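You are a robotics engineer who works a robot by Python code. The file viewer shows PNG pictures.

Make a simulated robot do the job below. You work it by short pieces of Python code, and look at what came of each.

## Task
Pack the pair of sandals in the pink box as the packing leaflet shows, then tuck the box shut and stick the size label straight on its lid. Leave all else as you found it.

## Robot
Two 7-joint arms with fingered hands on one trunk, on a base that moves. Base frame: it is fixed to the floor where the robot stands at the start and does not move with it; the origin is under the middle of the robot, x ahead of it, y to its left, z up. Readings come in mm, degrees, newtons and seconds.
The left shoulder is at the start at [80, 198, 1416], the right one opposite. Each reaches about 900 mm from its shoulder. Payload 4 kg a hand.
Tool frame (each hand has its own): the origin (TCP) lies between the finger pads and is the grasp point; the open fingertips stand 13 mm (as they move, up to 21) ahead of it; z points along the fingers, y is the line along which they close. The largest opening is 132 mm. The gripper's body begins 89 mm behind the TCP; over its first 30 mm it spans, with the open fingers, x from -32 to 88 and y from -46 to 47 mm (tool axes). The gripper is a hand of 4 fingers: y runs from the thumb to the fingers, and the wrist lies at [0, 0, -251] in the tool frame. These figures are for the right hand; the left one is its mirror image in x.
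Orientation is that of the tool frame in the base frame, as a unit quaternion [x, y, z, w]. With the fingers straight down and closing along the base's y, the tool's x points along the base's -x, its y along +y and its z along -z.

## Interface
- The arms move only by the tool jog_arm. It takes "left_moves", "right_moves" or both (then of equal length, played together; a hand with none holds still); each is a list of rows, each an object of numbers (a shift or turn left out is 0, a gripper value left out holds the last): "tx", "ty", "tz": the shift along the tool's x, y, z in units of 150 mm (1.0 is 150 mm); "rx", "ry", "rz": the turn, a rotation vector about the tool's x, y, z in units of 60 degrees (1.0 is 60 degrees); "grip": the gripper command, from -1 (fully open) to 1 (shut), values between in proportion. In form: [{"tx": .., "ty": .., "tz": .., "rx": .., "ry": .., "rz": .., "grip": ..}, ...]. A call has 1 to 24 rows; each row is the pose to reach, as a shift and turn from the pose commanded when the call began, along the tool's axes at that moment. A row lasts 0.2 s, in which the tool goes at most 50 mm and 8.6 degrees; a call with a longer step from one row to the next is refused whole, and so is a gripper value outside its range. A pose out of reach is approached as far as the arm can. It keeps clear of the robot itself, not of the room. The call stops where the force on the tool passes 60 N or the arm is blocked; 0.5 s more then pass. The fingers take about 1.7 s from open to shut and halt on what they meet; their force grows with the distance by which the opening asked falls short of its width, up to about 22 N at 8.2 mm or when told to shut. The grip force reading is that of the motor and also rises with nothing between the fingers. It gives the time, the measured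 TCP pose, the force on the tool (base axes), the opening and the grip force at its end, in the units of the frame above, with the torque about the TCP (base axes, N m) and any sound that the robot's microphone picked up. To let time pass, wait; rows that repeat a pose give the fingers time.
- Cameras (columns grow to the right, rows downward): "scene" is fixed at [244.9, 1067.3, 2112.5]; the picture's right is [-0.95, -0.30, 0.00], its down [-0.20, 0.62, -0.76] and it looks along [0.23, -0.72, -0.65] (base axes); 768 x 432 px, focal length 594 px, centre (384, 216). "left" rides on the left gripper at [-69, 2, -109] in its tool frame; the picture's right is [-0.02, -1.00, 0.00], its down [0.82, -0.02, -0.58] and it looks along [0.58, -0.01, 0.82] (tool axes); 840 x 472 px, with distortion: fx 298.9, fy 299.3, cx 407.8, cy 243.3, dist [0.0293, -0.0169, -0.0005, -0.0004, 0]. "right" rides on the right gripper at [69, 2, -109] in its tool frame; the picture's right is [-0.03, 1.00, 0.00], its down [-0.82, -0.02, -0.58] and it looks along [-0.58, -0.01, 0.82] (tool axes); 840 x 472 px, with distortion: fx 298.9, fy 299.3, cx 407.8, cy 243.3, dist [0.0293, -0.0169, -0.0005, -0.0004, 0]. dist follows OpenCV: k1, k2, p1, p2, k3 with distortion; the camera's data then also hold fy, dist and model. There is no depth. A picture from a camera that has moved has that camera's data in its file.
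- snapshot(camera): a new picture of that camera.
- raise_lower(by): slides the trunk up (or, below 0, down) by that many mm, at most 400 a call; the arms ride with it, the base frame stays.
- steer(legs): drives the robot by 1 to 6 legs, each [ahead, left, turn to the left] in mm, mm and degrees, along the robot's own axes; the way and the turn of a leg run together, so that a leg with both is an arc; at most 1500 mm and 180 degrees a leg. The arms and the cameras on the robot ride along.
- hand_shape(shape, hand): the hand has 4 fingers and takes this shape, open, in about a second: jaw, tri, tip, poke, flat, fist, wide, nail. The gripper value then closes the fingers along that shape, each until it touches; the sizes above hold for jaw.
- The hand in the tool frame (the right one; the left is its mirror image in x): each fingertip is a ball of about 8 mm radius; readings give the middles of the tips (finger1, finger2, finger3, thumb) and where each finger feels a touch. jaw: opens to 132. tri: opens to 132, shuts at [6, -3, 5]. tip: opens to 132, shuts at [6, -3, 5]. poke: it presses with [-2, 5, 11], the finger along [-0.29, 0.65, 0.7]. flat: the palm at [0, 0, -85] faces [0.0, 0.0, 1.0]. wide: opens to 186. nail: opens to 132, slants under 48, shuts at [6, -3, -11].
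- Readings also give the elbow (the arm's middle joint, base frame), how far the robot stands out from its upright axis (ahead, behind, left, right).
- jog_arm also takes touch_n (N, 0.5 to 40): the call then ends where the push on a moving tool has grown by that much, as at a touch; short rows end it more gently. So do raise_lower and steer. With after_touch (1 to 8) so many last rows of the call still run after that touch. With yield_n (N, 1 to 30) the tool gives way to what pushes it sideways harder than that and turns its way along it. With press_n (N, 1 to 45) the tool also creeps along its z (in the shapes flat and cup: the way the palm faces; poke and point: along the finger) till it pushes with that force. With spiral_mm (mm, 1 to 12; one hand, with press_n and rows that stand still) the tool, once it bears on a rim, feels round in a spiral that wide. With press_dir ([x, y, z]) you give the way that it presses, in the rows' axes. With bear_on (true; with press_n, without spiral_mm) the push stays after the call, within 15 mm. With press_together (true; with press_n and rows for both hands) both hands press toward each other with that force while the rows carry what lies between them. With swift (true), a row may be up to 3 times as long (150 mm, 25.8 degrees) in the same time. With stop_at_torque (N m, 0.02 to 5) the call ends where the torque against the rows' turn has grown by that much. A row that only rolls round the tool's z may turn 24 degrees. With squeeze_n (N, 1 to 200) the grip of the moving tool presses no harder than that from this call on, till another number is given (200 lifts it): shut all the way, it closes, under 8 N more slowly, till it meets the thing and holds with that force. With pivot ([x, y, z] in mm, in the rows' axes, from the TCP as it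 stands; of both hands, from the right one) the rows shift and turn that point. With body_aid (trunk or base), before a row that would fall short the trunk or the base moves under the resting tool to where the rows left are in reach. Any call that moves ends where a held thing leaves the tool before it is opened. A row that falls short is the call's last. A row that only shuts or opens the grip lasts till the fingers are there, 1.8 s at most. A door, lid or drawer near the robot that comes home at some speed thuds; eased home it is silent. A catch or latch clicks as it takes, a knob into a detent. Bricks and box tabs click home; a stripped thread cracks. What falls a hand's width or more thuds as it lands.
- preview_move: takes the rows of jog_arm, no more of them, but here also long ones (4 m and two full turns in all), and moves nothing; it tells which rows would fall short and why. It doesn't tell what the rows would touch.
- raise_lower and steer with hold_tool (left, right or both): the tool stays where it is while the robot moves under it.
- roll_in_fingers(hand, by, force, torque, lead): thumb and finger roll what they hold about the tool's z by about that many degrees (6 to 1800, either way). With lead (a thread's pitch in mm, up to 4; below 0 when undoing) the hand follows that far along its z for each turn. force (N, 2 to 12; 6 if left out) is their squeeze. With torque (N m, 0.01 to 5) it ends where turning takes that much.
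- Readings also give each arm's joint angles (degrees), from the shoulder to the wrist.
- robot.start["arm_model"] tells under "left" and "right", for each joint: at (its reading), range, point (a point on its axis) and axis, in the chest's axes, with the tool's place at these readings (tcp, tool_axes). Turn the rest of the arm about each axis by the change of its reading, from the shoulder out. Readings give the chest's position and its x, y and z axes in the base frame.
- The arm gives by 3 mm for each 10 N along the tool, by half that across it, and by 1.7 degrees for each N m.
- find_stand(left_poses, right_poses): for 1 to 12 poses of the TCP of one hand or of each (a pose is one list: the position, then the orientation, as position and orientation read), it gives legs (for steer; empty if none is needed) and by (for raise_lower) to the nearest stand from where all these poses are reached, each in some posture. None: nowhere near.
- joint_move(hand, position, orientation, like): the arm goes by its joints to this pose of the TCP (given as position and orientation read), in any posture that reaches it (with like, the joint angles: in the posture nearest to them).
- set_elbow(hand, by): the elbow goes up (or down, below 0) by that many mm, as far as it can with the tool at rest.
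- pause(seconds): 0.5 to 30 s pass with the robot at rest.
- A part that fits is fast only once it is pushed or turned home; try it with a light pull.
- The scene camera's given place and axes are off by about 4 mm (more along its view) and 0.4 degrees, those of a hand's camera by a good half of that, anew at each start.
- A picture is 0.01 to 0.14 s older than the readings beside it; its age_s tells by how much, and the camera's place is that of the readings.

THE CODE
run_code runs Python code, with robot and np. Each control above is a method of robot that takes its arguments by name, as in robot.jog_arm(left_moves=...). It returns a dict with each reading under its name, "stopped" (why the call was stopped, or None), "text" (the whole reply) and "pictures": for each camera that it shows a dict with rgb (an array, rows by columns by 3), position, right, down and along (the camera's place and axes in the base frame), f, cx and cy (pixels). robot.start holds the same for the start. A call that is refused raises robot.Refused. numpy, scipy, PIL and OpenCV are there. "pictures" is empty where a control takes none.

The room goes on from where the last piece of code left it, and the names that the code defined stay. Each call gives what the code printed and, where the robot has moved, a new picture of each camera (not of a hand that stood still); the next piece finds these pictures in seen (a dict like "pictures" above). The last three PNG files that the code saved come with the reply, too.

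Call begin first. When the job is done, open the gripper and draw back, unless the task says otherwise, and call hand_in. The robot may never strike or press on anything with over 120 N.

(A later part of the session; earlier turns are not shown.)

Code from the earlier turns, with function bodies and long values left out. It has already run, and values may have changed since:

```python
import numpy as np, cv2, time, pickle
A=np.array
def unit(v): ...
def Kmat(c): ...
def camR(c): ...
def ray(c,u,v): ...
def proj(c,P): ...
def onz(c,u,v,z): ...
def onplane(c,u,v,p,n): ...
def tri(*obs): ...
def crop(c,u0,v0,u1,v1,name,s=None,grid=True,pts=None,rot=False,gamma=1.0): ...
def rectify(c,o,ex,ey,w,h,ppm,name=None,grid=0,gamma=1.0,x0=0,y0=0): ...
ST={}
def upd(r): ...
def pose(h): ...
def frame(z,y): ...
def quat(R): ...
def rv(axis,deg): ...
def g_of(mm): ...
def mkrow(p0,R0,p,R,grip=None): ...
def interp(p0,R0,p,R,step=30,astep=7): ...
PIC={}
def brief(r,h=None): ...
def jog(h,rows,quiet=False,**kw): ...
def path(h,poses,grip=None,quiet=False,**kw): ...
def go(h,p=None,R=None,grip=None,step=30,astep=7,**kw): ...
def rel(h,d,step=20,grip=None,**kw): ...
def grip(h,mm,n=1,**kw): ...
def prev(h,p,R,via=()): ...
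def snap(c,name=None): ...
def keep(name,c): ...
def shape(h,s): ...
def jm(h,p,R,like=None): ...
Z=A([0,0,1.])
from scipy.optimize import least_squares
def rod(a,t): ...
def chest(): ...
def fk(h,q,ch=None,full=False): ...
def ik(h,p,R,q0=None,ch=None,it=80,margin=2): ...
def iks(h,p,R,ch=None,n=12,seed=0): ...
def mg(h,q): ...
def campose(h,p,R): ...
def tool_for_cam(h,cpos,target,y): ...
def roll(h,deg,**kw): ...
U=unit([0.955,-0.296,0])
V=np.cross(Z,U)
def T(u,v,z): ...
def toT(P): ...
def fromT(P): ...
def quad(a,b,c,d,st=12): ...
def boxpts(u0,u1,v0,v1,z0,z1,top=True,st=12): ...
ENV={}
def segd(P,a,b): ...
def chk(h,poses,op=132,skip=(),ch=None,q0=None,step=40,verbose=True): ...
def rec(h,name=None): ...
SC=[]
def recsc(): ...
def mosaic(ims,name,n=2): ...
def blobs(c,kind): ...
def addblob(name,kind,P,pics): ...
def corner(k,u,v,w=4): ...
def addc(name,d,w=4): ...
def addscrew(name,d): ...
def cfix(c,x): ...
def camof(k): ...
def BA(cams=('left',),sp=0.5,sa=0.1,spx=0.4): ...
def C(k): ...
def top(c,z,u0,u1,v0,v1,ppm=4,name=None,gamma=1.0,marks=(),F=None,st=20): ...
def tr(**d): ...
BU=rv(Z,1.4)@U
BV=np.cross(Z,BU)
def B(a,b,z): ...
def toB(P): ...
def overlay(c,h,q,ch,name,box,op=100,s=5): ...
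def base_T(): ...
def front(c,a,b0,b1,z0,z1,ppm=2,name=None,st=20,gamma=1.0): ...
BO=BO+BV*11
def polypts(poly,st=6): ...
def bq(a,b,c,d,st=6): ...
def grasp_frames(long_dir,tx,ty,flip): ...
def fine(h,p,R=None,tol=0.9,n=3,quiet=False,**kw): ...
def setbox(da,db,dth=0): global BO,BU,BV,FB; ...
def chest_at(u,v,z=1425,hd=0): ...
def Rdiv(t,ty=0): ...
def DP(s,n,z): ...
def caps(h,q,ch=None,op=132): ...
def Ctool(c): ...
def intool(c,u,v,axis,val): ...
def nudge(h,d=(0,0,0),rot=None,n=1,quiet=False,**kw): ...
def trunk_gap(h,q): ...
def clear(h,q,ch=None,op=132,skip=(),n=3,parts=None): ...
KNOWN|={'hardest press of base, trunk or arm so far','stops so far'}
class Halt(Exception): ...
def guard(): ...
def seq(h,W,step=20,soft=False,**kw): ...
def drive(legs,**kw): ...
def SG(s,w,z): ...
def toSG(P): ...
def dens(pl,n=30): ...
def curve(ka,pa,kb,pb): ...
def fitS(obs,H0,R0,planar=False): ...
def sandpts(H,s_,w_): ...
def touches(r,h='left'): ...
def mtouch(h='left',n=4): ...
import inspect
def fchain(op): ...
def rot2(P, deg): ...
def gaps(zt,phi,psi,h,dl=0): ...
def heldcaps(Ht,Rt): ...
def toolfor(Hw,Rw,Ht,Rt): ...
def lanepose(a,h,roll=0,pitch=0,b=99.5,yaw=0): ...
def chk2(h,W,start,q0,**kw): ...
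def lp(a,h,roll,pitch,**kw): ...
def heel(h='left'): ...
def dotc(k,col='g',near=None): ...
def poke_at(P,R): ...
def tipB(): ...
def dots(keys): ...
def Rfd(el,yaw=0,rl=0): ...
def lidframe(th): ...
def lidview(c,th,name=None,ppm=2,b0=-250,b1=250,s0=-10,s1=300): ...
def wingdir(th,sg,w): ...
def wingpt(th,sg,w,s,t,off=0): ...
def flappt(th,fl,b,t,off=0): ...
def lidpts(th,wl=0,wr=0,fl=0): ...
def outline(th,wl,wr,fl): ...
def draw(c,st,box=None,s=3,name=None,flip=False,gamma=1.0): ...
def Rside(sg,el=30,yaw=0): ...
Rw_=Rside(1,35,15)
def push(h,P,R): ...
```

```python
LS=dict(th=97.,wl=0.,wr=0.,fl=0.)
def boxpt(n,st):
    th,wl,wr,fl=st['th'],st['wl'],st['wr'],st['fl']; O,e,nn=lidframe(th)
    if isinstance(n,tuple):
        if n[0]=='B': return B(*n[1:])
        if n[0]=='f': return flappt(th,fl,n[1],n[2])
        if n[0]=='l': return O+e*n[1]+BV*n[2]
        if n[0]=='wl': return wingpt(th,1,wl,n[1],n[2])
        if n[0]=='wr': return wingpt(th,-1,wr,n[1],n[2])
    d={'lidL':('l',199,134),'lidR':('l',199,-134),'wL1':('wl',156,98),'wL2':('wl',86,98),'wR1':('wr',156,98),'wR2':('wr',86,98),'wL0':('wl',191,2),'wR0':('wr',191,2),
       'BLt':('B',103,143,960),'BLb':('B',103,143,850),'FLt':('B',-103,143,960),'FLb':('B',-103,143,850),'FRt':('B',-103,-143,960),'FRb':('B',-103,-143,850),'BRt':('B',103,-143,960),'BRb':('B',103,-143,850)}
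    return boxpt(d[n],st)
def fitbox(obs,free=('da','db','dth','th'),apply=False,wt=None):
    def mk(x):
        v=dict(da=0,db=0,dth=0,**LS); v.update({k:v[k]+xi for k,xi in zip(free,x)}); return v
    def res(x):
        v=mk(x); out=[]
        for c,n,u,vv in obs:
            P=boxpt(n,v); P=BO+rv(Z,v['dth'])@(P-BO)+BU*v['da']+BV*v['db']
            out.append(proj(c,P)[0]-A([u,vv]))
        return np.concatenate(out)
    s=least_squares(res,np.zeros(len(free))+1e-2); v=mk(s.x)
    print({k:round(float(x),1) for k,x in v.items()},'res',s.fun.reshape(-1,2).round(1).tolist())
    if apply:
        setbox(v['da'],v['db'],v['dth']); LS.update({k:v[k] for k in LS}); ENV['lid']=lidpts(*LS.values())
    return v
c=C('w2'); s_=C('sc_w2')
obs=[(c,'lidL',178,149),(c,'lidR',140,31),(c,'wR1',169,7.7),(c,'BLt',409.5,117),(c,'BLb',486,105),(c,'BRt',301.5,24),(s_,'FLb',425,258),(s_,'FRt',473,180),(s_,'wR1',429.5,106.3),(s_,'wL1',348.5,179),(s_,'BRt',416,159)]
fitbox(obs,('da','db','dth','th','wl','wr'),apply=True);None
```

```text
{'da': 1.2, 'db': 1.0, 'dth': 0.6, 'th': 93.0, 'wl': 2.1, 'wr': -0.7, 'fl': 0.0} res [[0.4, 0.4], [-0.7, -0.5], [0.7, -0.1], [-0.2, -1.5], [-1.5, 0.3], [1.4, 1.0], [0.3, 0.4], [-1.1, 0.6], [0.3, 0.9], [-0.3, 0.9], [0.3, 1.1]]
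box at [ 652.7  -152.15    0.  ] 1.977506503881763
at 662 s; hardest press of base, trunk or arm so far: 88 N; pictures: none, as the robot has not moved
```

```python
def wingpose(h,th,w,s=140,t=62,al=25,back=0):
    sg=1 if h=='left' else -1
    O,e,n=lidframe(th); dw,nw=wingdir(th,sg,w); ca,sa=np.cos(np.radians(al)),np.sin(np.radians(al))
    z=-(e*ca+dw*sa); x=(-dw*ca+e*sa)*sg
    R=np.column_stack([x,np.cross(z,x),z]); return wingpt(th,sg,w,s,t)-z*back,R
for al in (25,40):
  for h in('left','right'):
    print('---',h,al)
    q=A(ST[h+'_joint angles'])
    for th,w,bk in[(93,0,70),(93,0,0),(93,45,0),(93,90,0),(93,120,0),(93,90,0),(65,90,0),(40,90,0),(40,90,70)]:
        p,R=wingpose(h,th,w,al=al,back=bk); ENV['lid']=lidpts(th,w,w,0)
        o=ik(h,p,R,q); q=o[0]; print(th,w,bk,toT(p).round(),np.round(q),np.round(o[1:],1),clear(h,q,op=20,skip=('lid',),n=2),clear(h,q,op=20,parts=('palm','knob','cam','col','wr','fore2'),n=1))
ENV['lid']=lidpts(*LS.values())
```

```text
--- left 25
93 0 70 [ 757.   76. 1163.] [  13.   35.   58.   19.   99. -161. -107.] [0.1 0. ] [(193, 'leaf', 'fin'), (204, 'TRUNK', 'j3')] [(111, 'lid', 'palm')]
93 0 0 [ 754.   46. 1100.] [  10.   29.   49.   34.   92. -154. -111.] [0.3 0. ] [(136, 'box', 'tip'), (166, 'leaf', 'fin')] [(63, 'lid', 'palm')]
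93 45 0 [ 711.   27. 1102.] [   6.   -5.   71.   58.   72. -139.  -77.] [0. 0.] [(90, 'TRUNK', 'j3'), (127, 'box', 'tip')] [(63, 'lid', 'palm')]
93 90 0 [ 694.  -18. 1103.] [ -11.  -16.   77.   64.   42. -131.  -31.] [0. 0.] [(82, 'TRUNK', 'j3'), (124, 'box', 'tip')] [(63, 'lid', 'palm')]
93 120 0 [ 704.  -48. 1103.] [ -21.   -6.   78.   48.   31. -135.    6.] [0. 0.] [(102, 'TRUNK', 'j3'), (127, 'box', 'tip')] [(47, 'lid', 'palm')]
93 90 0 [ 694.  -18. 1103.] [ -11.  -16.   78.   64.   42. -130.  -31.] [0. 0.] [(82, 'TRUNK', 'j3'), (124, 'box', 'tip')] [(63, 'lid', 'palm')]
65 90 0 [ 634.  -20. 1061.] [-21. -43.  53. 107.   5. -83. -44.] [0. 0.] [(76, 'box', 'tip'), (99, 'sandGbox', 'tip')] [(63, 'lid', 'palm')]
40 90 0 [ 602.  -21. 1002.] [-32. -43.  22. 110. -54. -43.  -9.] [0.1 0. ] [(17, 'box', 'tip'), (39, 'sandGbox', 'tip')] [(53, 'box', 'cam')]
40 90 70 [ 534.  -23. 1021.] [-51. -51.  20. 119. -56. -64.   9.] [0. 0.] [(36, 'box', 'tip'), (67, 'sandGbox', 'tip')] [(106, 'lid', 'palm')]
--- right 25
93 0 70 [ 772. -373. 1163.] [ 14.  47.  50.  10. 142. 152. -70.] [0.1 0. ] [(179, 'shelf', 'wr'), (206, 'box', 'tip')] [(111, 'lid', 'palm')]
93 0 0 [ 768. -343. 1100.] [ 11.  37.  47.  20. 148. 145. -62.] [0.2 0. ] [(136, 'box', 'tip'), (194, 'div', 'tip')] [(63, 'lid', 'palm')]
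93 45 0 [ 723. -327. 1102.] [  8.   3.  63.  57. 146. 142. -11.] [0.1 0. ] [(113, 'TRUNK', 'j3'), (127, 'box', 'tip')] [(63, 'lid', 'palm')]
93 90 0 [ 704. -283. 1103.] [ -8.  -7.  62.  75. 125. 138.  41.] [0. 0.] [(90, 'TRUNK', 'j3'), (124, 'box', 'tip')] [(63, 'lid', 'palm')]
93 120 0 [ 711. -252. 1103.] [-19.   1.  59.  67. 105. 144.  70.] [0.1 0. ] [(109, 'TRUNK', 'j3'), (127, 'box', 'tip')] [(47, 'lid', 'palm')]
93 90 0 [ 704. -283. 1103.] [ -8.  -7.  63.  74. 125. 138.  42.] [0. 0.] [(89, 'TRUNK', 'j3'), (124, 'box', 'tip')] [(63, 'lid', 'palm')]
65 90 0 [ 643. -286. 1061.] [-11. -32.  35. 118. 148.  86.  73.] [0. 0.] [(76, 'box', 'tip'), (82, 'TRUNK', 'j3')] [(63, 'lid', 'palm')]
40 90 0 [ 611. -287. 1002.] [-16. -36.   8. 119. 135.  23. 125.] [0.2 0. ] [(17, 'box', 'tip'), (66, 'div', 'tip')] [(53, 'box', 'cam')]
40 90 70 [ 544. -289. 1021.] [-25. -46.   2. 131. 112.  29. 146.] [0.2 0. ] [(36, 'box', 'tip'), (110, 'TRUNK', 'j3')] [(105, 'lid', 'palm')]
--- left 40
93 0 70 [ 755.   92. 1153.] [  20.   37.   47.   24.  114. -161. -108.] [0.1 0. ] [(186, 'leaf', 'fin'), (200, 'box', 'tip')] [(124, 'lid', 'palm')]
93 0 0 [ 754.   46. 1100.] [  16.   31.   39.   38.  107. -152. -112.] [0. 0.] [(131, 'box', 'tip'), (162, 'leaf', 'fin')] [(57, 'lid', 'palm')]
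93 45 0 [ 711.   27. 1102.] [  12.   -9.   57.   78.   77. -127.  -85.] [0.1 0. ] [(83, 'TRUNK', 'j3'), (123, 'box', 'tip')] [(57, 'lid', 'palm')]
93 90 0 [ 694.  -18. 1103.] [ -14.  -20.   59.   91.   29. -116.  -39.] [0. 0.] [(84, 'TRUNK', 'j3'), (121, 'box', 'tip')] [(57, 'lid', 'palm')]
93 120 0 [ 704.  -48. 1103.] [ -28.   -7.   59.   72.   13. -128.    2.] [0. 0.] [(110, 'TRUNK', 'j3'), (123, 'box', 'tip')] [(57, 'lid', 'palm')]
93 90 0 [ 694.  -18. 1103.] [ -14.  -20.   60.   90.   28. -115.  -39.] [0. 0.] [(84, 'TRUNK', 'j3'), (121, 'box', 'tip')] [(57, 'lid', 'palm')]
65 90 0 [ 634.  -20. 1061.] [-24. -40.  32. 117. -15. -60. -41.] [0. 0.] [(75, 'box', 'tip'), (97, 'sandGbox', 'tip')] [(57, 'lid', 'palm')]
40 90 0 [ 602.  -21. 1002.] [-33. -30.   0. 110. -92. -43.  28.] [0.1 0. ] [(13, 'box', 'fin'), (37, 'sandGbox', 'fin')] [(36, 'box', 'palm')]
40 90 70 [ 532.  -23. 1002.] [-56. -37.  -2. 114. -80. -69.  36.] [0. 0.] [(18, 'box', 'tip'), (51, 'sandGbox', 'tip')] [(102, 'box', 'palm')]
--- right 40
93 0 70 [ 772. -388. 1153.] [ 20.  52.  36.  11. 157. 151. -72.] [0.3 0. ] [(102, 'shelf', 'wr'), (200, 'box', 'tip')] [(102, 'shelf', 'wr')]
93 0 0 [ 768. -343. 1100.] [ 16.  42.  37.  21. 162. 145. -64.] [0.1 0. ] [(131, 'box', 'tip'), (142, 'shelf', 'wr')] [(57, 'lid', 'palm')]
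93 45 0 [ 723. -327. 1102.] [ 14.  15.  21.  97. 161. 141.  -7.] [0. 0.] [(123, 'box', 'tip'), (152, 'TRUNK', 'j3')] [(57, 'lid', 'palm')]
93 90 0 [ 704. -283. 1103.] [ -9.   3.  22. 114. 130. 128.  48.] [0. 0.] [(110, 'TRUNK', 'j3'), (121, 'box', 'tip')] [(57, 'lid', 'palm')]
93 120 0 [ 711. -252. 1103.] [-24.  11.  22. 102.  97. 137.  73.] [0.2 0. ] [(123, 'box', 'tip'), (124, 'TRUNK', 'j3')] [(57, 'lid', 'palm')]
93 90 0 [ 704. -283. 1103.] [ -9.   3.  23. 114. 130. 128.  48.] [0. 0.] [(109, 'TRUNK', 'j3'), (121, 'box', 'tip')] [(57, 'lid', 'palm')]
65 90 0 [ 643. -286. 1061.] [-13. -21.  -0. 136. 152.  59.  86.] [0.1 0. ] [(75, 'box', 'tip'), (83, 'TRUNK', 'j3')] [(57, 'lid', 'palm')]
40 90 0 [ 611. -287. 1002.] [-16. -22. -18. 127.  92.  15. 170.] [20.5  4.7] [(34, 'box', 'cam'), (76, 'div', 'tip')] [(34, 'box', 'cam')]
40 90 70 [ 541. -289. 1002.] [-45. -32. -18. 132.  75.  53. 170.] [29.3  6.3] [(38, 'box', 'tip'), (113, 'sandGbox', 'fin')] [(109, 'box', 'palm')]
at 662 s; hardest press of base, trunk or arm so far: 88 N; pictures: none, as the robot has not moved
```

```python
AL=22
WL=[(T(720,160,1140),Rside(1,55,45)),wingpose('left',93,2,al=AL,back=75)]
WR=[(T(700,-430,1150),frame(-Z+V*0.3,unit(-U+V*0.5))),wingpose('right',93,-0.7,al=AL,back=75)]
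chk('left',WL,op=36); chk('right',WR,op=36)
print(prev('left',*WL[-1],via=WL[:-1])['text'][:200]); print(prev('right',*WR[-1],via=WR[:-1])['text'][:200])
```

```text
[ 720.  160. 1140.] q [  27.   -6.   86.   38.   78. -127.  -13.] err 0.1 worst [(56, 'lid', 'tip'), (107, 'TRUNK', 'j3'), (204, 'disp', 'fin')] end [(56, 'lid', 'tip'), (99, 'TRUNK', 'j3'), (217, 'leaf', 'tip')]
[ 753.76   74.51 1169.42] q [  12.   34.   62.   18.   97. -162. -104.] err 0.1 worst [(37, 'lid', 'tip'), (192, 'TRUNK', 'j3'), (196, 'leaf', 'fin')] end [(42, 'lid', 'tip'), (193, 'leaf', 'fin'), (199, 'TRUNK', 'j3')]
[ 700. -430. 1150.] q [ 19.  19.  80.  14. 126. 162. -58.] err 0.0 worst [(59, 'lid', 'tip'), (146, 'shelf', 'cam'), (168, 'TRUNK', 'j3')] end [(59, 'lid', 'tip'), (146, 'shelf', 'cam'), (168, 'TRUNK', 'j3')]
[ 773.39 -371.2  1169.19] q [ 12.  47.  50.  10. 138. 153. -71.] err 0.1 worst [(34, 'lid', 'tip'), (172, 'shelf', 'cam'), (209, 'TRUNK', 'j3')] end [(42, 'lid', 'tip'), (193, 'shelf', 'cam'), (212, 'box', 'tip')]
every row is in reach
left fingertips at the last pose, as now bent (base frame): [[736.0, -135.0, 1159.0], [730.0, -168.0, 1173.0], [747.0, -172.0, 1172.0], [756.0, -138.0, 1158.0]]
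every row is in reach
left fingertips at the last pose, as now bent (base frame): [[736.0, -135.0, 1159.0], [730.0, -168.0, 1173.0], [747.0, -172.0, 1172.0], [756.0, -138.0, 1158.0]]
every row is in reach
right fingertips at the last pose, as now bent (base frame): [[551.0, -581.0, 1161.0], [560.0, -549.0, 1175.0], [703.0, -586.0, 1167.0], [694.0, -618.0, 1154.0]]
every row is in reach
right fingertips at the last pose, as now bent (base frame): [[551.0, -581.0, 1161.0], [560.0, -549.0, 1175.0], [703.0, -586.0, 1167.0], [694.0, -618.0, 1154.0]]
at 662 s; hardest press of base, trunk or arm so far: 88 N; pictures: scene
```

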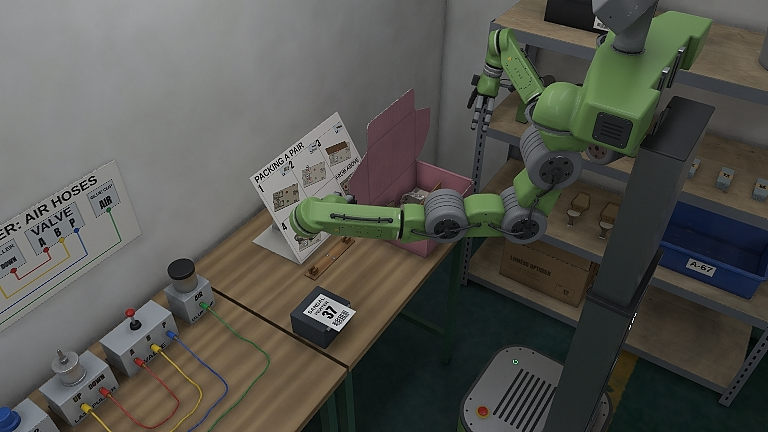

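```python
grip('left',36,quiet=True); grip('right',36,quiet=True)
seq('left',WL,step=25); seq('right',WR,step=25)
rec('left','w3'); rec('right','w3r')
st=tuple(LS.values())
mosaic([draw(C('w3'),st,s=1),draw(C('w3r'),st,s=1)],'/tmp/a.png',n=1); print(ST['chest position'])
```

```text
left T [ 753.78   73.35 1168.1 ] B [ 108.8   221.87 1168.1 ] F [0.0, -0.4, 0.7] M [-0.03, 0.02, -0.01] q [11.9, 32.0, 61.3, 19.2, 92.8, -158.1, -108.0] open 37.1
right T [ 774.06 -370.76 1169.6 ] B [ 113.75 -222.66 1169.6 ] F [-0.4, 0.5, 0.3] M [0.01, -0.02, 0.02] q [12.3, 43.6, 49.3, 13.1, 141.7, 149.0, -68.3] open 37.0
[95.3, -175.2, 1431.4]
at 674 s; hardest press of base, trunk or arm so far: 88 N; pictures: scene, right, left, a.png
```

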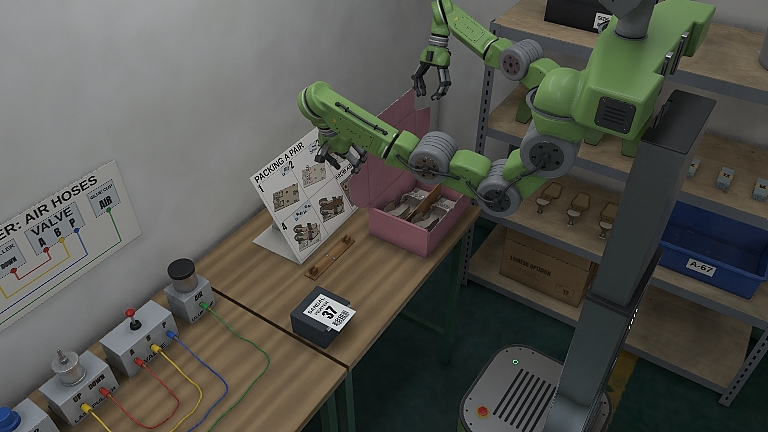

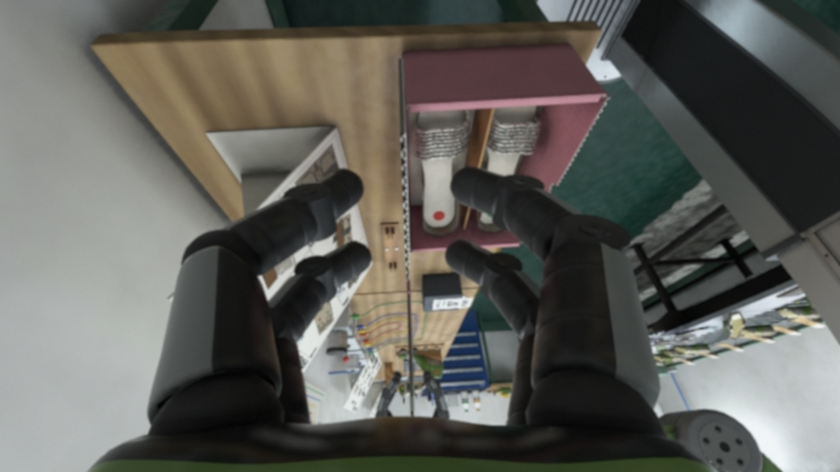

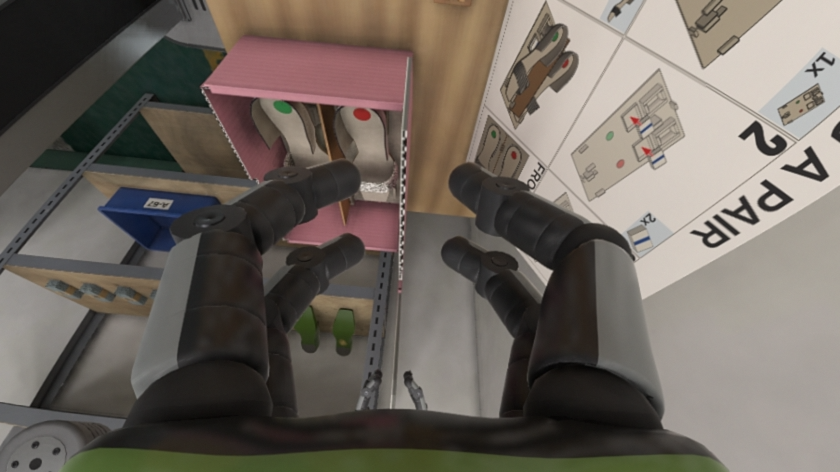

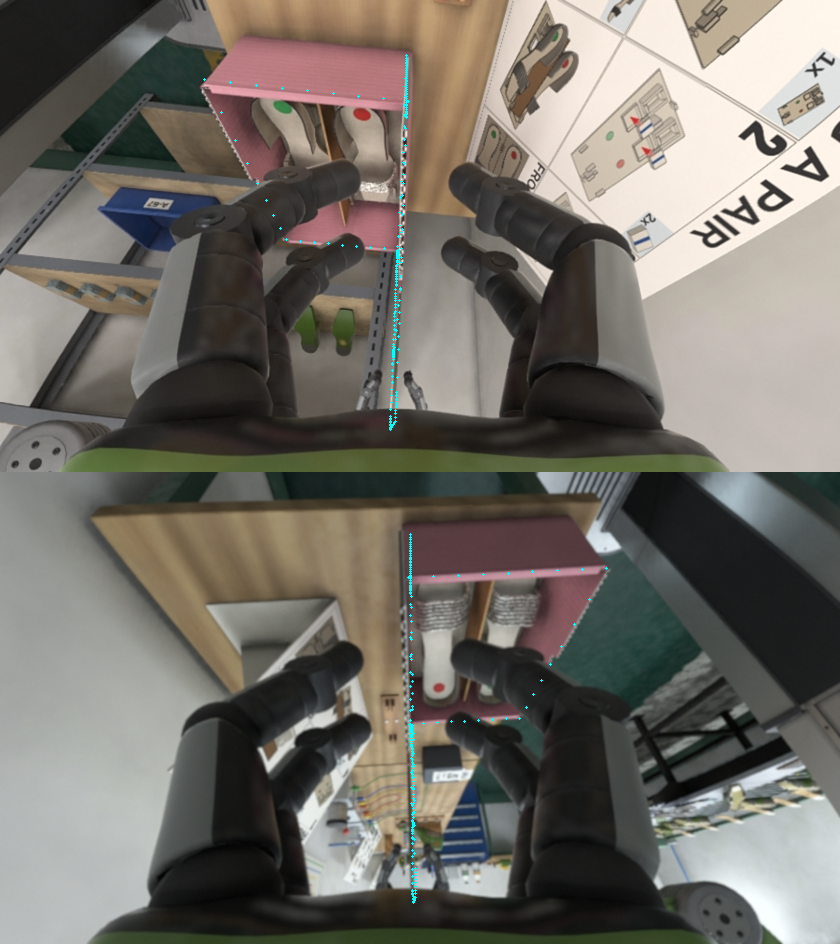

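```python
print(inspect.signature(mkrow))
def st2(r=None):
    r=upd(robot.pause(seconds=0.6))
    for h in('left','right'):
        F=A(r[h+'_mean force']); M=A(r[h+'_moment'])
        print(' ',h,'B',toB(pose(h)[0]).round(1),'F(a,b,z)',A([F@BU,F@BV,F[2]]).round(1),'M',A([M@BU,M@BV,M[2]]).round(2),'open',r[h+'_opening'],'touch',sum(t is not None for t in (r.get(h+'_touch') or [])))
    return r
def go2(PL,PR,base=None,**kw):
    bl,br=base or (pose('left'),pose('right'))
    L_=[mkrow(*bl,p,R) for p,R in PL]; R_=[mkrow(*br,p,R) for p,R in PR]
    r=upd(robot.jog_arm(left_moves=L_,right_moves=R_,**kw))
    extra={k:r[k] for k in r if k not in KNOWN and 'joints allow' not in k and 'touch' not in k and 'mean force' not in k}
    if r['stopped'] or extra: print('STOP',r['stopped'],extra)
    return r
bs=np.linspace(75,0,9)[1:]
r=go2([wingpose('left',93,2,al=AL,back=b) for b in bs],[wingpose('right',93,-0.7,al=AL,back=b) for b in bs],touch_n=3)
st2()
if not r['stopped']:
    r=upd(robot.jog_arm(left_moves=[{'grip':g_of(10)},{'grip':1},{'grip':1}],right_moves=[{'grip':g_of(10)},{'grip':1},{'grip':1}],squeeze_n=12))
    r=st2(); print(r.get('left_touch'),r.get('right_touch'),r['left_grip_force'],r['right_grip_force'])
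```

```text
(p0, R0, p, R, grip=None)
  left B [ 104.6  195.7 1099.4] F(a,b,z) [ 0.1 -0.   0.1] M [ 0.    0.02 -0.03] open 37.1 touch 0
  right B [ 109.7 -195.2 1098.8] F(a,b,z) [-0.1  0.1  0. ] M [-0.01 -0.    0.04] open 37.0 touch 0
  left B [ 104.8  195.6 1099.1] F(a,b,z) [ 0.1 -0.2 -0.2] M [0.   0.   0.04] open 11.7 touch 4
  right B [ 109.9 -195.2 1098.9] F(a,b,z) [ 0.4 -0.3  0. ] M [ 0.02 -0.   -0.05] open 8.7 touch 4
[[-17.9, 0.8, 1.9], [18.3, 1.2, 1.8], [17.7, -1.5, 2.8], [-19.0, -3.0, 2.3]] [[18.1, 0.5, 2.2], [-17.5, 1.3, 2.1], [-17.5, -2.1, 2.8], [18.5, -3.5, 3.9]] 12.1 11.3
at 681 s; hardest press of base, trunk or arm so far: 88 N; pictures: scene, right, left
```

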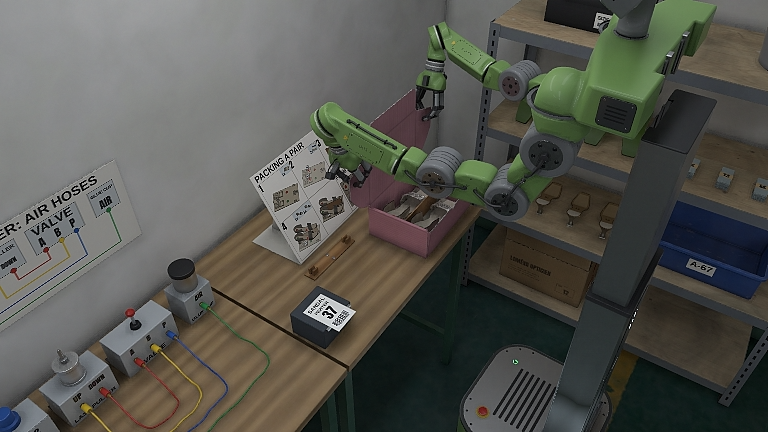

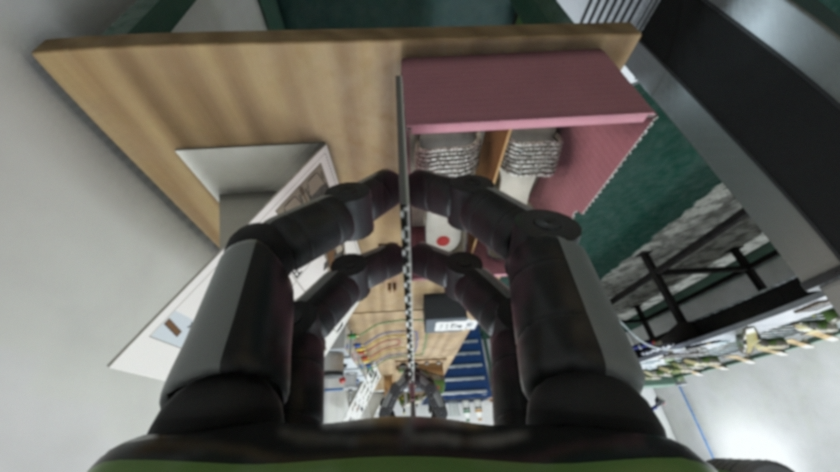

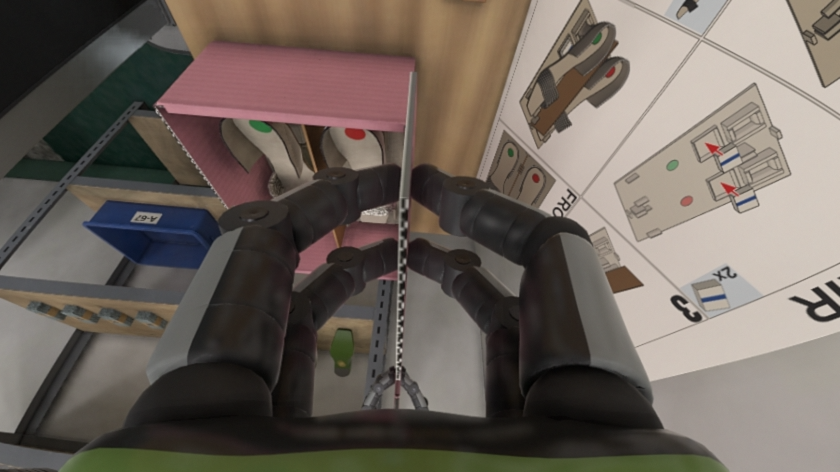

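```python
cur=dict(th=93.,w=0.)
def fold(th,w,dstep=4.,**kw):
    n=int(np.ceil(max(abs(th-cur['th'])/3.,abs(w-cur['w'])/dstep,1)))
    ts=np.linspace(cur['th'],th,n+1)[1:]; ws=np.linspace(cur['w'],w,n+1)[1:]
    r=go2([wingpose('left',a,b,al=AL) for a,b in zip(ts,ws)],[wingpose('right',a,b,al=AL) for a,b in zip(ts,ws)],**kw)
    if r['stopped']: raise Halt(r['stopped'])
    cur.update(th=th,w=w); print('th',th,'w',w); return st2()
for w in (15,30,45): fold(93,w,touch_n=8)
rec('left','w4'); rec('right','w4r'); recsc()
st=(93,45,45,0)
mosaic([draw(C('w4'),st,s=1),draw(C('w4r'),st,s=1)],'/tmp/a.png',n=1)
```

```text
th 93 w 15
  left B [  91.2  192.7 1100.9] F(a,b,z) [ 0.5  2.4 -1.4] M [ 0.03 -0.06 -0.07] open 11.4 touch 4
  right B [  89.8 -193.5 1100.3] F(a,b,z) [ 0.8 -3.1 -1.6] M [ 0.01 -0.04  0.02] open 8.6 touch 4
th 93 w 30
  left B [  77.2  187.5 1101.5] F(a,b,z) [ 0.6  3.4 -0.7] M [-0.   -0.07 -0.07] open 11.4 touch 4
  right B [  78.7 -187.3 1102.1] F(a,b,z) [ 0.4 -4.  -2. ] M [ 0.   -0.05 -0.01] open 8.6 touch 4
th 93 w 45
  left B [  65.6  176.2 1101.9] F(a,b,z) [ 0.2  3.4 -1.4] M [-0.02  0.04  0.  ] open 10.7 touch 4
  right B [  63.9 -177.3 1101.6] F(a,b,z) [ 0.7 -4.3 -1.5] M [ 0.03 -0.02 -0.12] open 8.6 touch 4
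at 687 s; hardest press of base, trunk or arm so far: 88 N; pictures: scene, right, left, a.png
```

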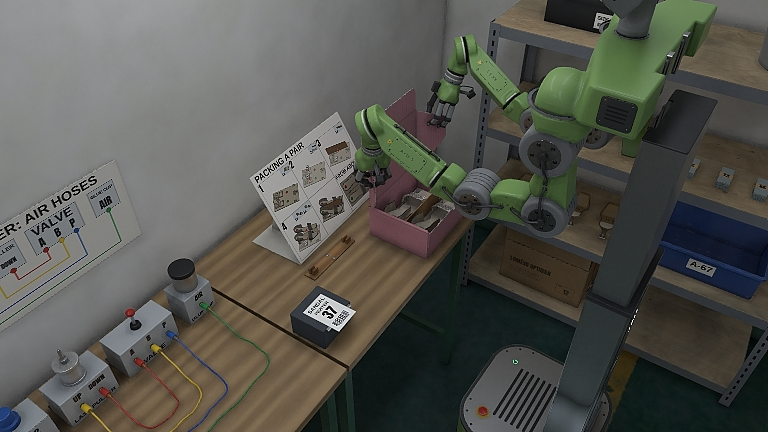

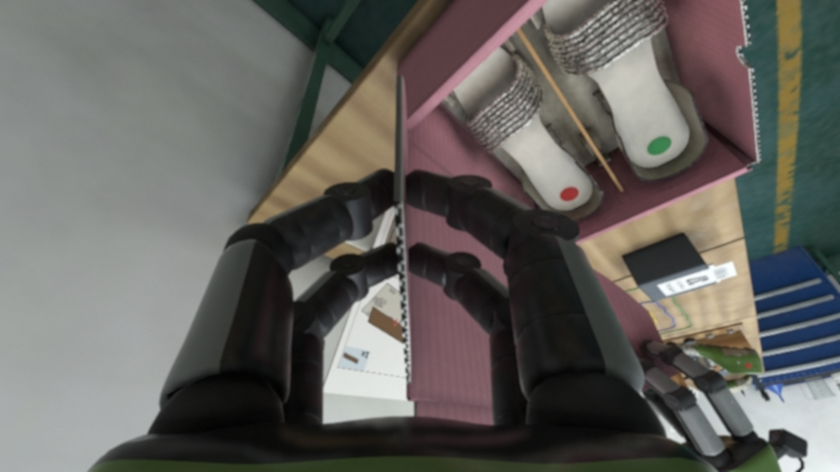

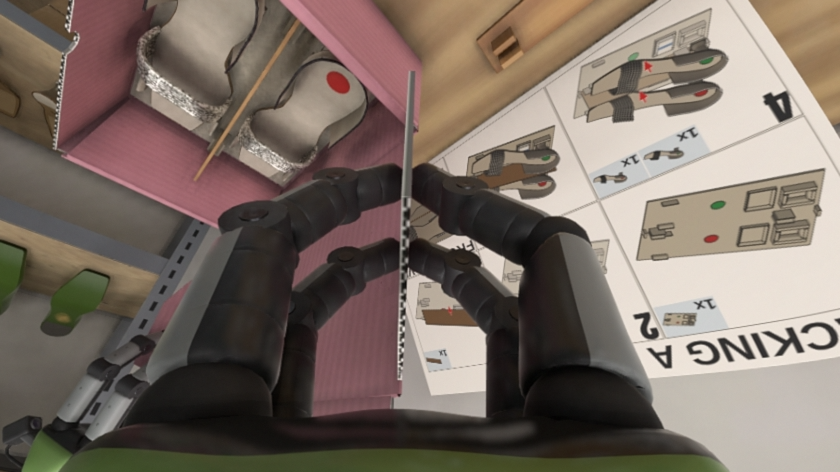

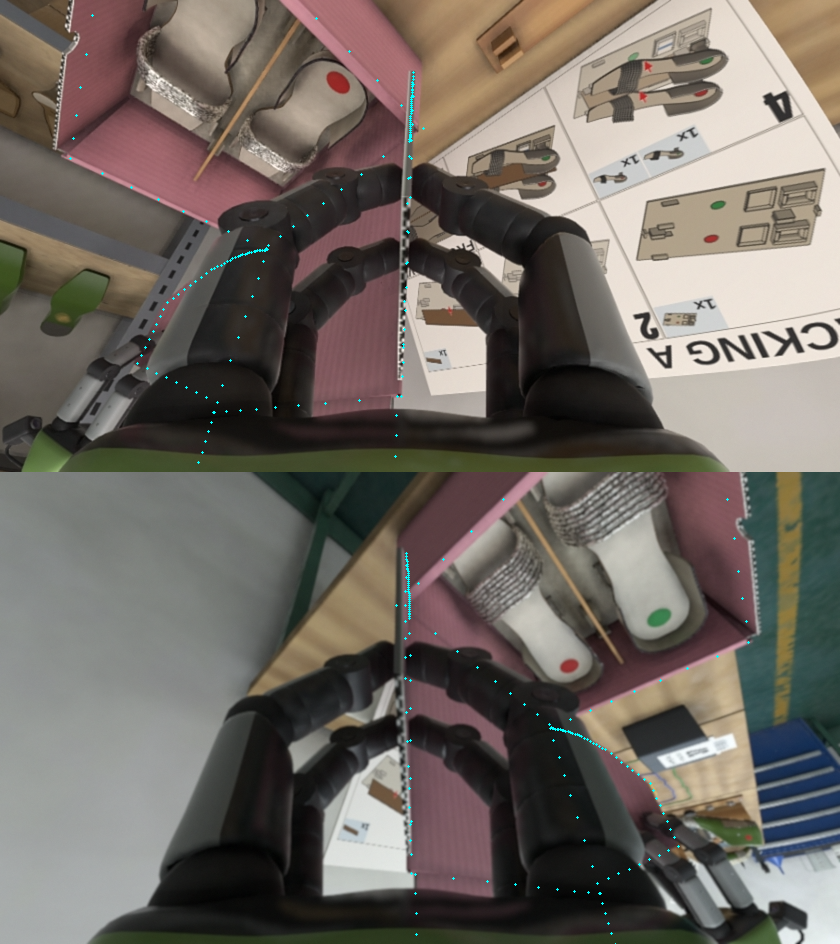

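```python
GD=('B',-49,97.5,914.5); RD=('B',49,97.5,914.5)
c=C('w4'); cr=C('w4r')
LS.update(th=95,wl=45,wr=45)
obs=[(c,RD,*dotc('w4','r',(338,82))),(cr,RD,*dotc('w4r','r',(569,194))),(cr,GD,*dotc('w4r','g',(658,145))),(c,'FRt',56,152),(cr,'FLt',758,163),(c,'lidL',399,395),(cr,'lidR',412,402),(c,('B',0,-127,925.5),196,180),(cr,('B',0,128,925.5),622,190)]
v=fitbox(obs,('da','db','dth','th'))
crop(C(SC[-1]),335,80,485,270,'/tmp/b.png',s=6)
```

```text
{'da': -7.3, 'db': -0.2, 'dth': -0.4, 'th': 94.5, 'wl': 45.0, 'wr': 45.0, 'fl': 0.0} res [[0.8, 1.4], [0.5, -1.3], [1.4, -1.6], [3.1, 0.2], [-0.8, 2.2], [0.7, -2.4], [0.1, -4.8], [-2.4, -0.2], [1.2, -0.9]]
at 687 s; hardest press of base, trunk or arm so far: 88 N; pictures: b.png
```

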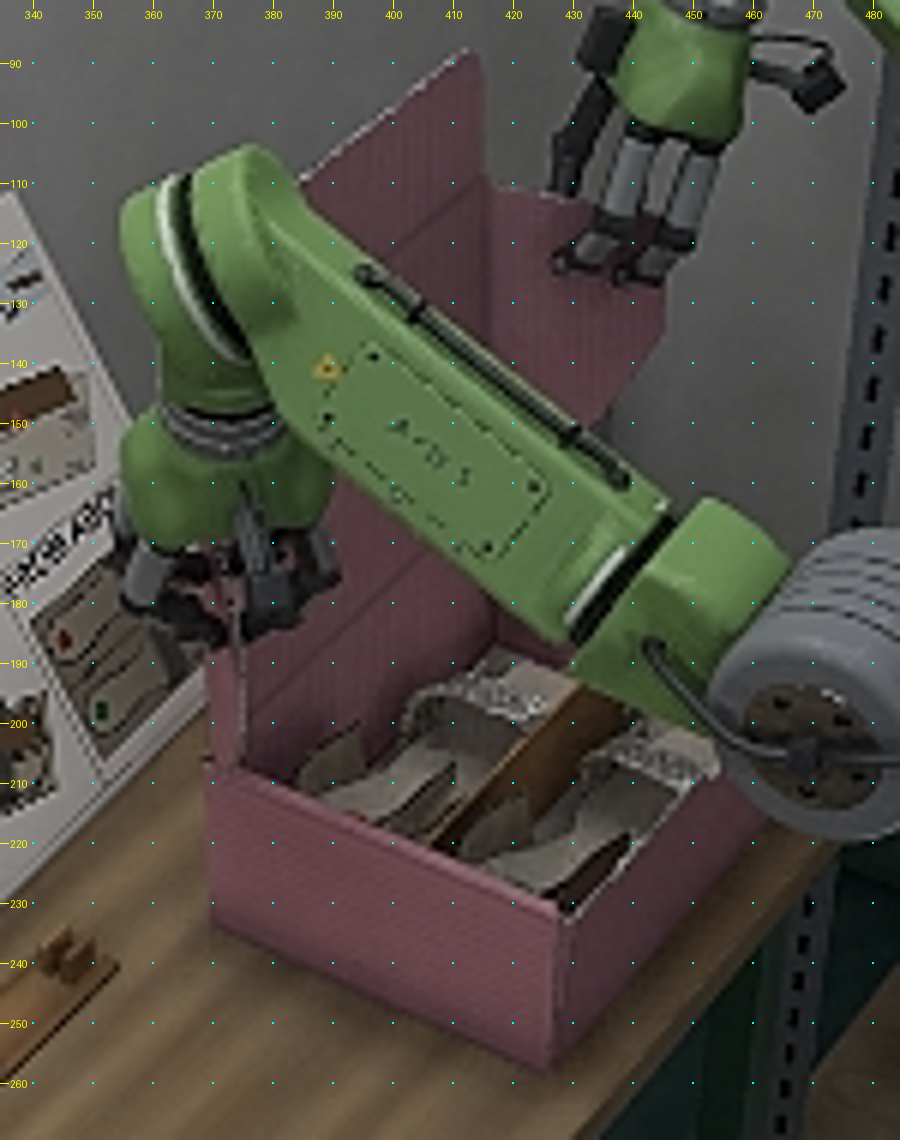

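```python
OFF=-Z*2.8
_wp=wingpose
def wingpose(h,th,w,**kw):
    p,R=_wp(h,th,w,**kw); return p+OFF,R
fold(93,47)
for w in (68,90): fold(93,w,touch_n=8)
rec('left','w5'); rec('right','w5r'); recsc()
st=(93,90,90,0)
mosaic([draw(C('w5'),st,s=1),draw(C('w5r'),st,s=1)],'/tmp/a.png',n=1)
```

```text
th 93 w 47
  left B [  63.6  174.4 1101.1] F(a,b,z) [0.8 3.1 2.2] M [-0.04 -0.01 -0.02] open 10.8 touch 4
  right B [  62.4 -175.4 1101. ] F(a,b,z) [-1.3 -4.9  0.5] M [-0.02  0.   -0.01] open 8.6 touch 4
th 93 w 68
  left B [  48.3  156.4 1099.1] F(a,b,z) [-0.3  2.4  3.6] M [-0.02 -0.12 -0.01] open 10.9 touch 4
  right B [  50.1 -156.2 1100.2] F(a,b,z) [-0.  -4.3  1.2] M [-0.01 -0.04 -0.07] open 8.7 touch 4
th 93 w 90
  left B [  47.4  133.  1101.4] F(a,b,z) [-1.4  2.5  2.9] M [-0.01 -0.02  0.02] open 10.4 touch 4
  right B [  47.3 -132.4 1100.5] F(a,b,z) [ 0.9 -4.   2.2] M [ 0.02 -0.06 -0.09] open 8.9 touch 4
at 693 s; hardest press of base, trunk or arm so far: 88 N; pictures: scene, right, left, a.png
```

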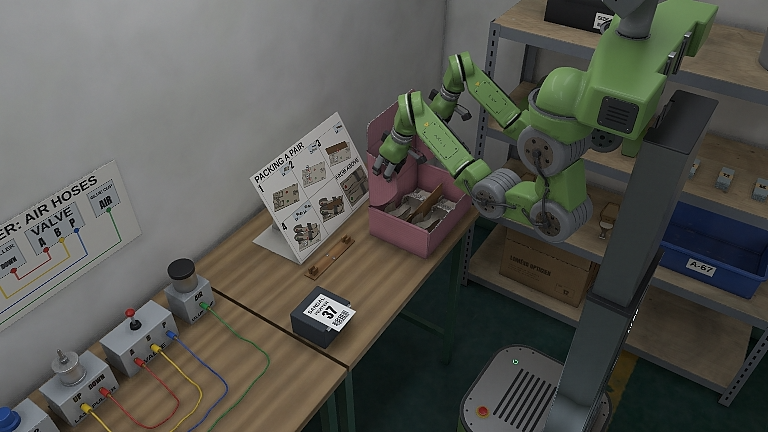

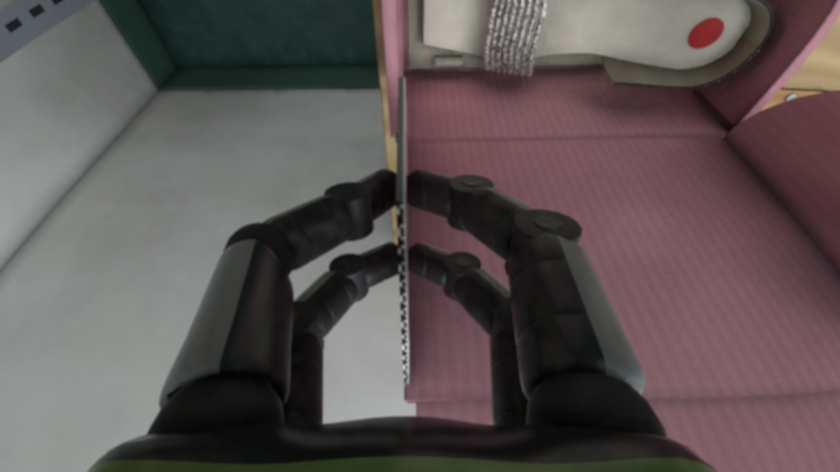

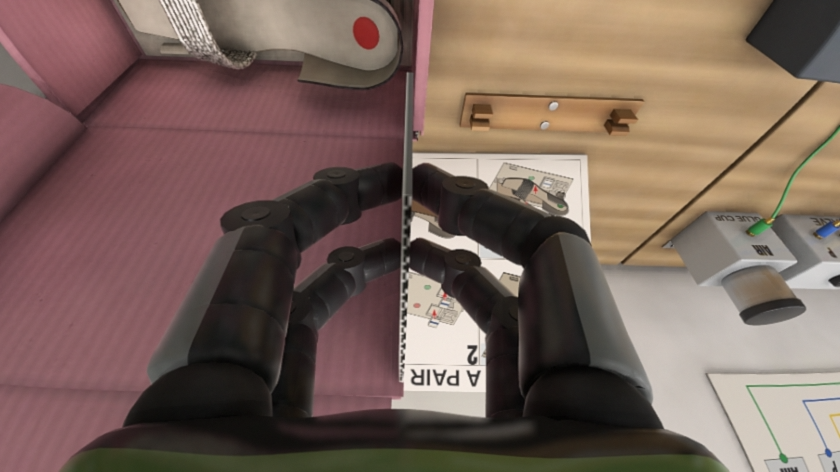

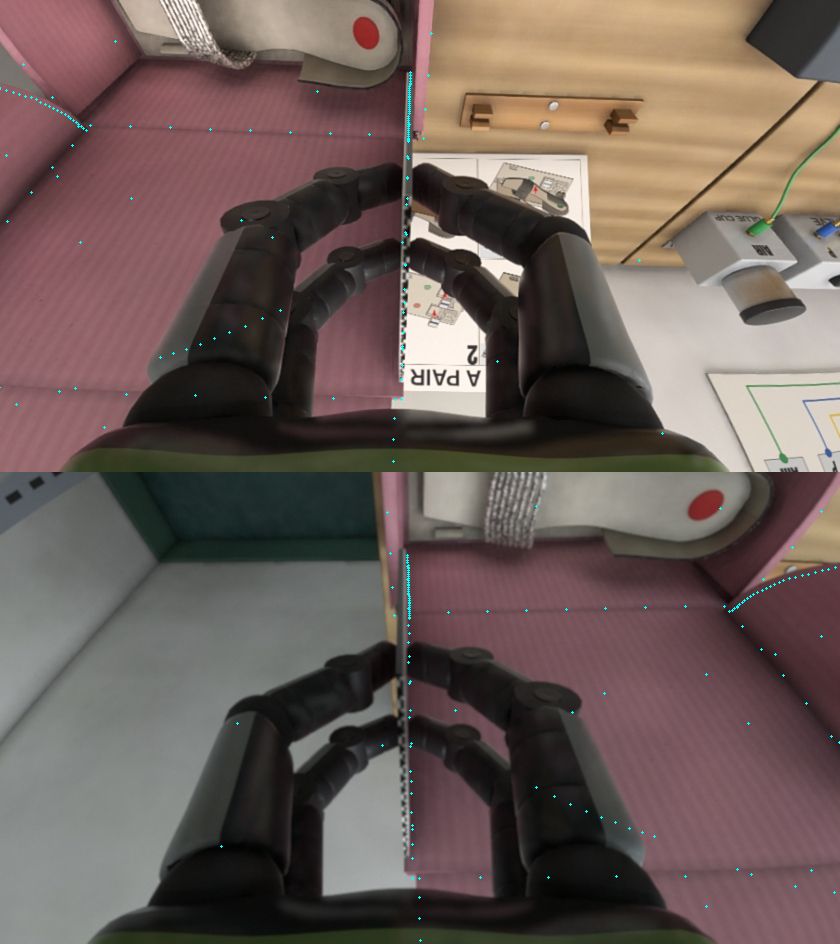

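```python
OFF=-Z*1.5
for th in (80,66): fold(th,90.5,touch_n=8)
rec('left','w6'); rec('right','w6r'); recsc()
st=(66,90,90,0)
crop(C('w6'),330,0,490,200,'/tmp/a.png',s=4); crop(C('w6r'),330,0,490,200,'/tmp/b.png',s=4)
```

```text
th 80 w 90.5
  left B [  16.5  133.6 1084.6] F(a,b,z) [-0.3  2.2  2. ] M [-0.02  0.01  0.01] open 9.7 touch 4
  right B [  16.  -132.4 1085.2] F(a,b,z) [ 0.5 -3.   1. ] M [-0.01 -0.07 -0.04] open 8.7 touch 4
th 66 w 90.5
  left B [ -12.7  131.4 1061.5] F(a,b,z) [0.3 2.6 0.7] M [-0.03  0.06  0.08] open 9.8 touch 4
  right B [ -14.6 -133.1 1061.4] F(a,b,z) [-0.6 -2.9  1.6] M [ 0.03 -0.   -0.08] open 8.9 touch 4
at 698 s; hardest press of base, trunk or arm so far: 88 N; pictures: scene, right, left, a.png, b.png
```

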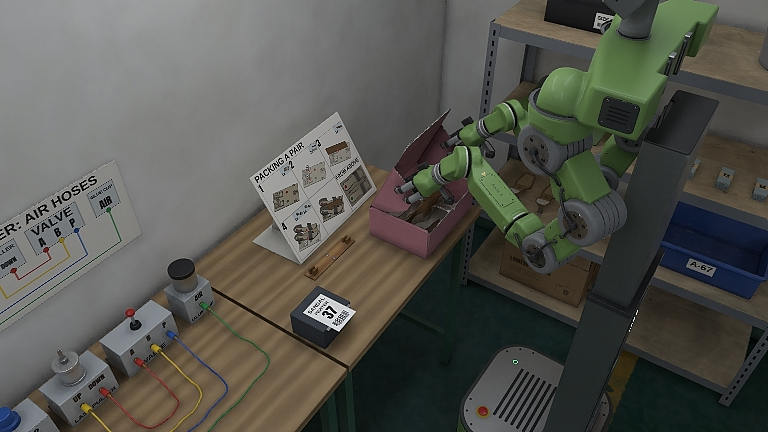

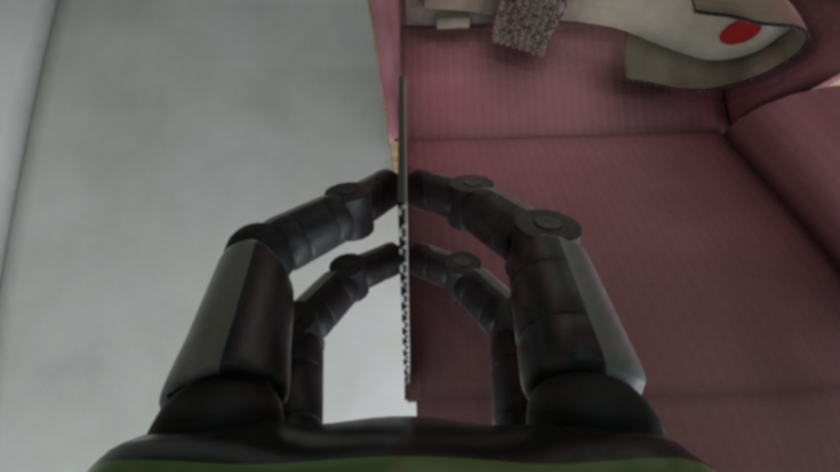

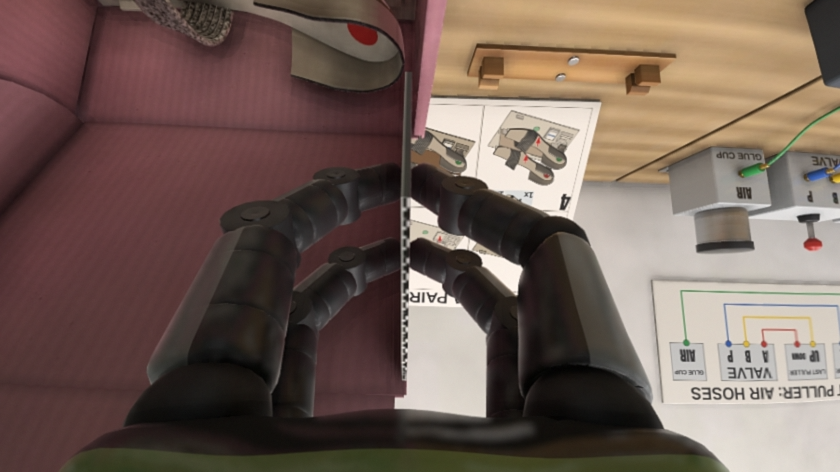

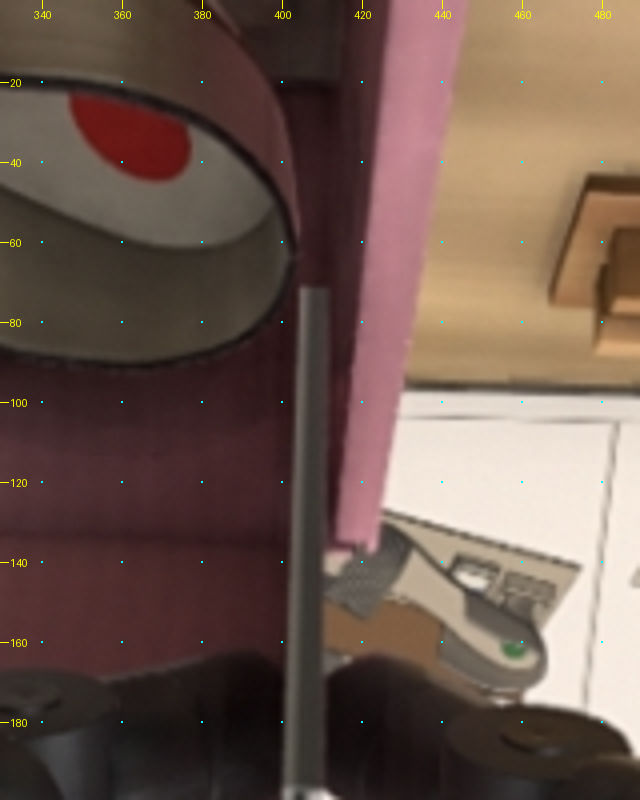

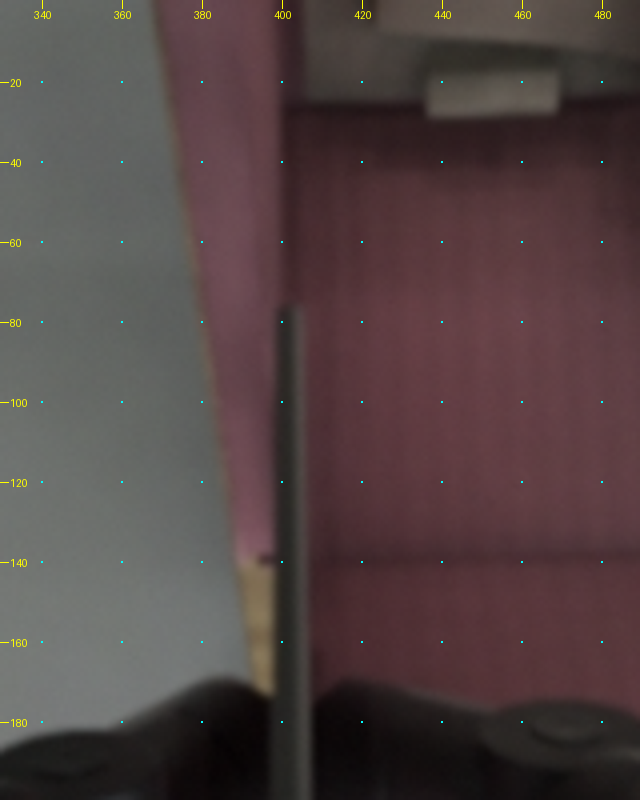

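```python
WOFF={'left':-1.4,'right':1.0}
def wingpose(h,th,w,**kw):
    p,R=_wp(h,th,w+WOFF[h],**kw); return p+OFF,R
OFF=-Z*1.0
for th in (59,52): fold(th,90.5,touch_n=6)
rec('left','w7'); rec('right','w7r'); recsc()
crop(C('w7'),330,0,490,200,'/tmp/a.png',s=4,gamma=0.7); crop(C('w7r'),330,0,490,200,'/tmp/b.png',s=4,gamma=0.7)
print(ST['left_joint angles'],ST['right_joint angles'],[trunk_gap(h,A(ST[h+'_joint angles'])) for h in('left','right')])
```

```text
th 59 w 90.5
  left B [ -25.7  133.7 1047.5] F(a,b,z) [0.2 1.6 1.2] M [-0.04  0.03  0.07] open 9.8 touch 4
  right B [ -22.9 -130.7 1047.3] F(a,b,z) [-1.1 -2.6  0.9] M [ 0.07 -0.   -0.11] open 8.9 touch 4
th 52 w 90.5
  left B [ -35.   134.1 1030.2] F(a,b,z) [-2.4  2.3  1.4] M [-0.06  0.    0.04] open 9.8 touch 4
  right B [ -34.4 -131.3 1031.4] F(a,b,z) [ 2.  -2.5  1.2] M [ 0.01 -0.04 -0.07] open 8.8 touch 4
[-24.6, -53.4, 49.4, 99.5, -20.4, -51.0, -37.5] [-13.9, -35.2, 19.0, 119.0, 151.6, 51.7, 94.2] [np.float64(105.51831131811232), np.float64(91.4176570803167)]
at 702 s; hardest press of base, trunk or arm so far: 88 N; pictures: scene, right, left, a.png, b.png
```

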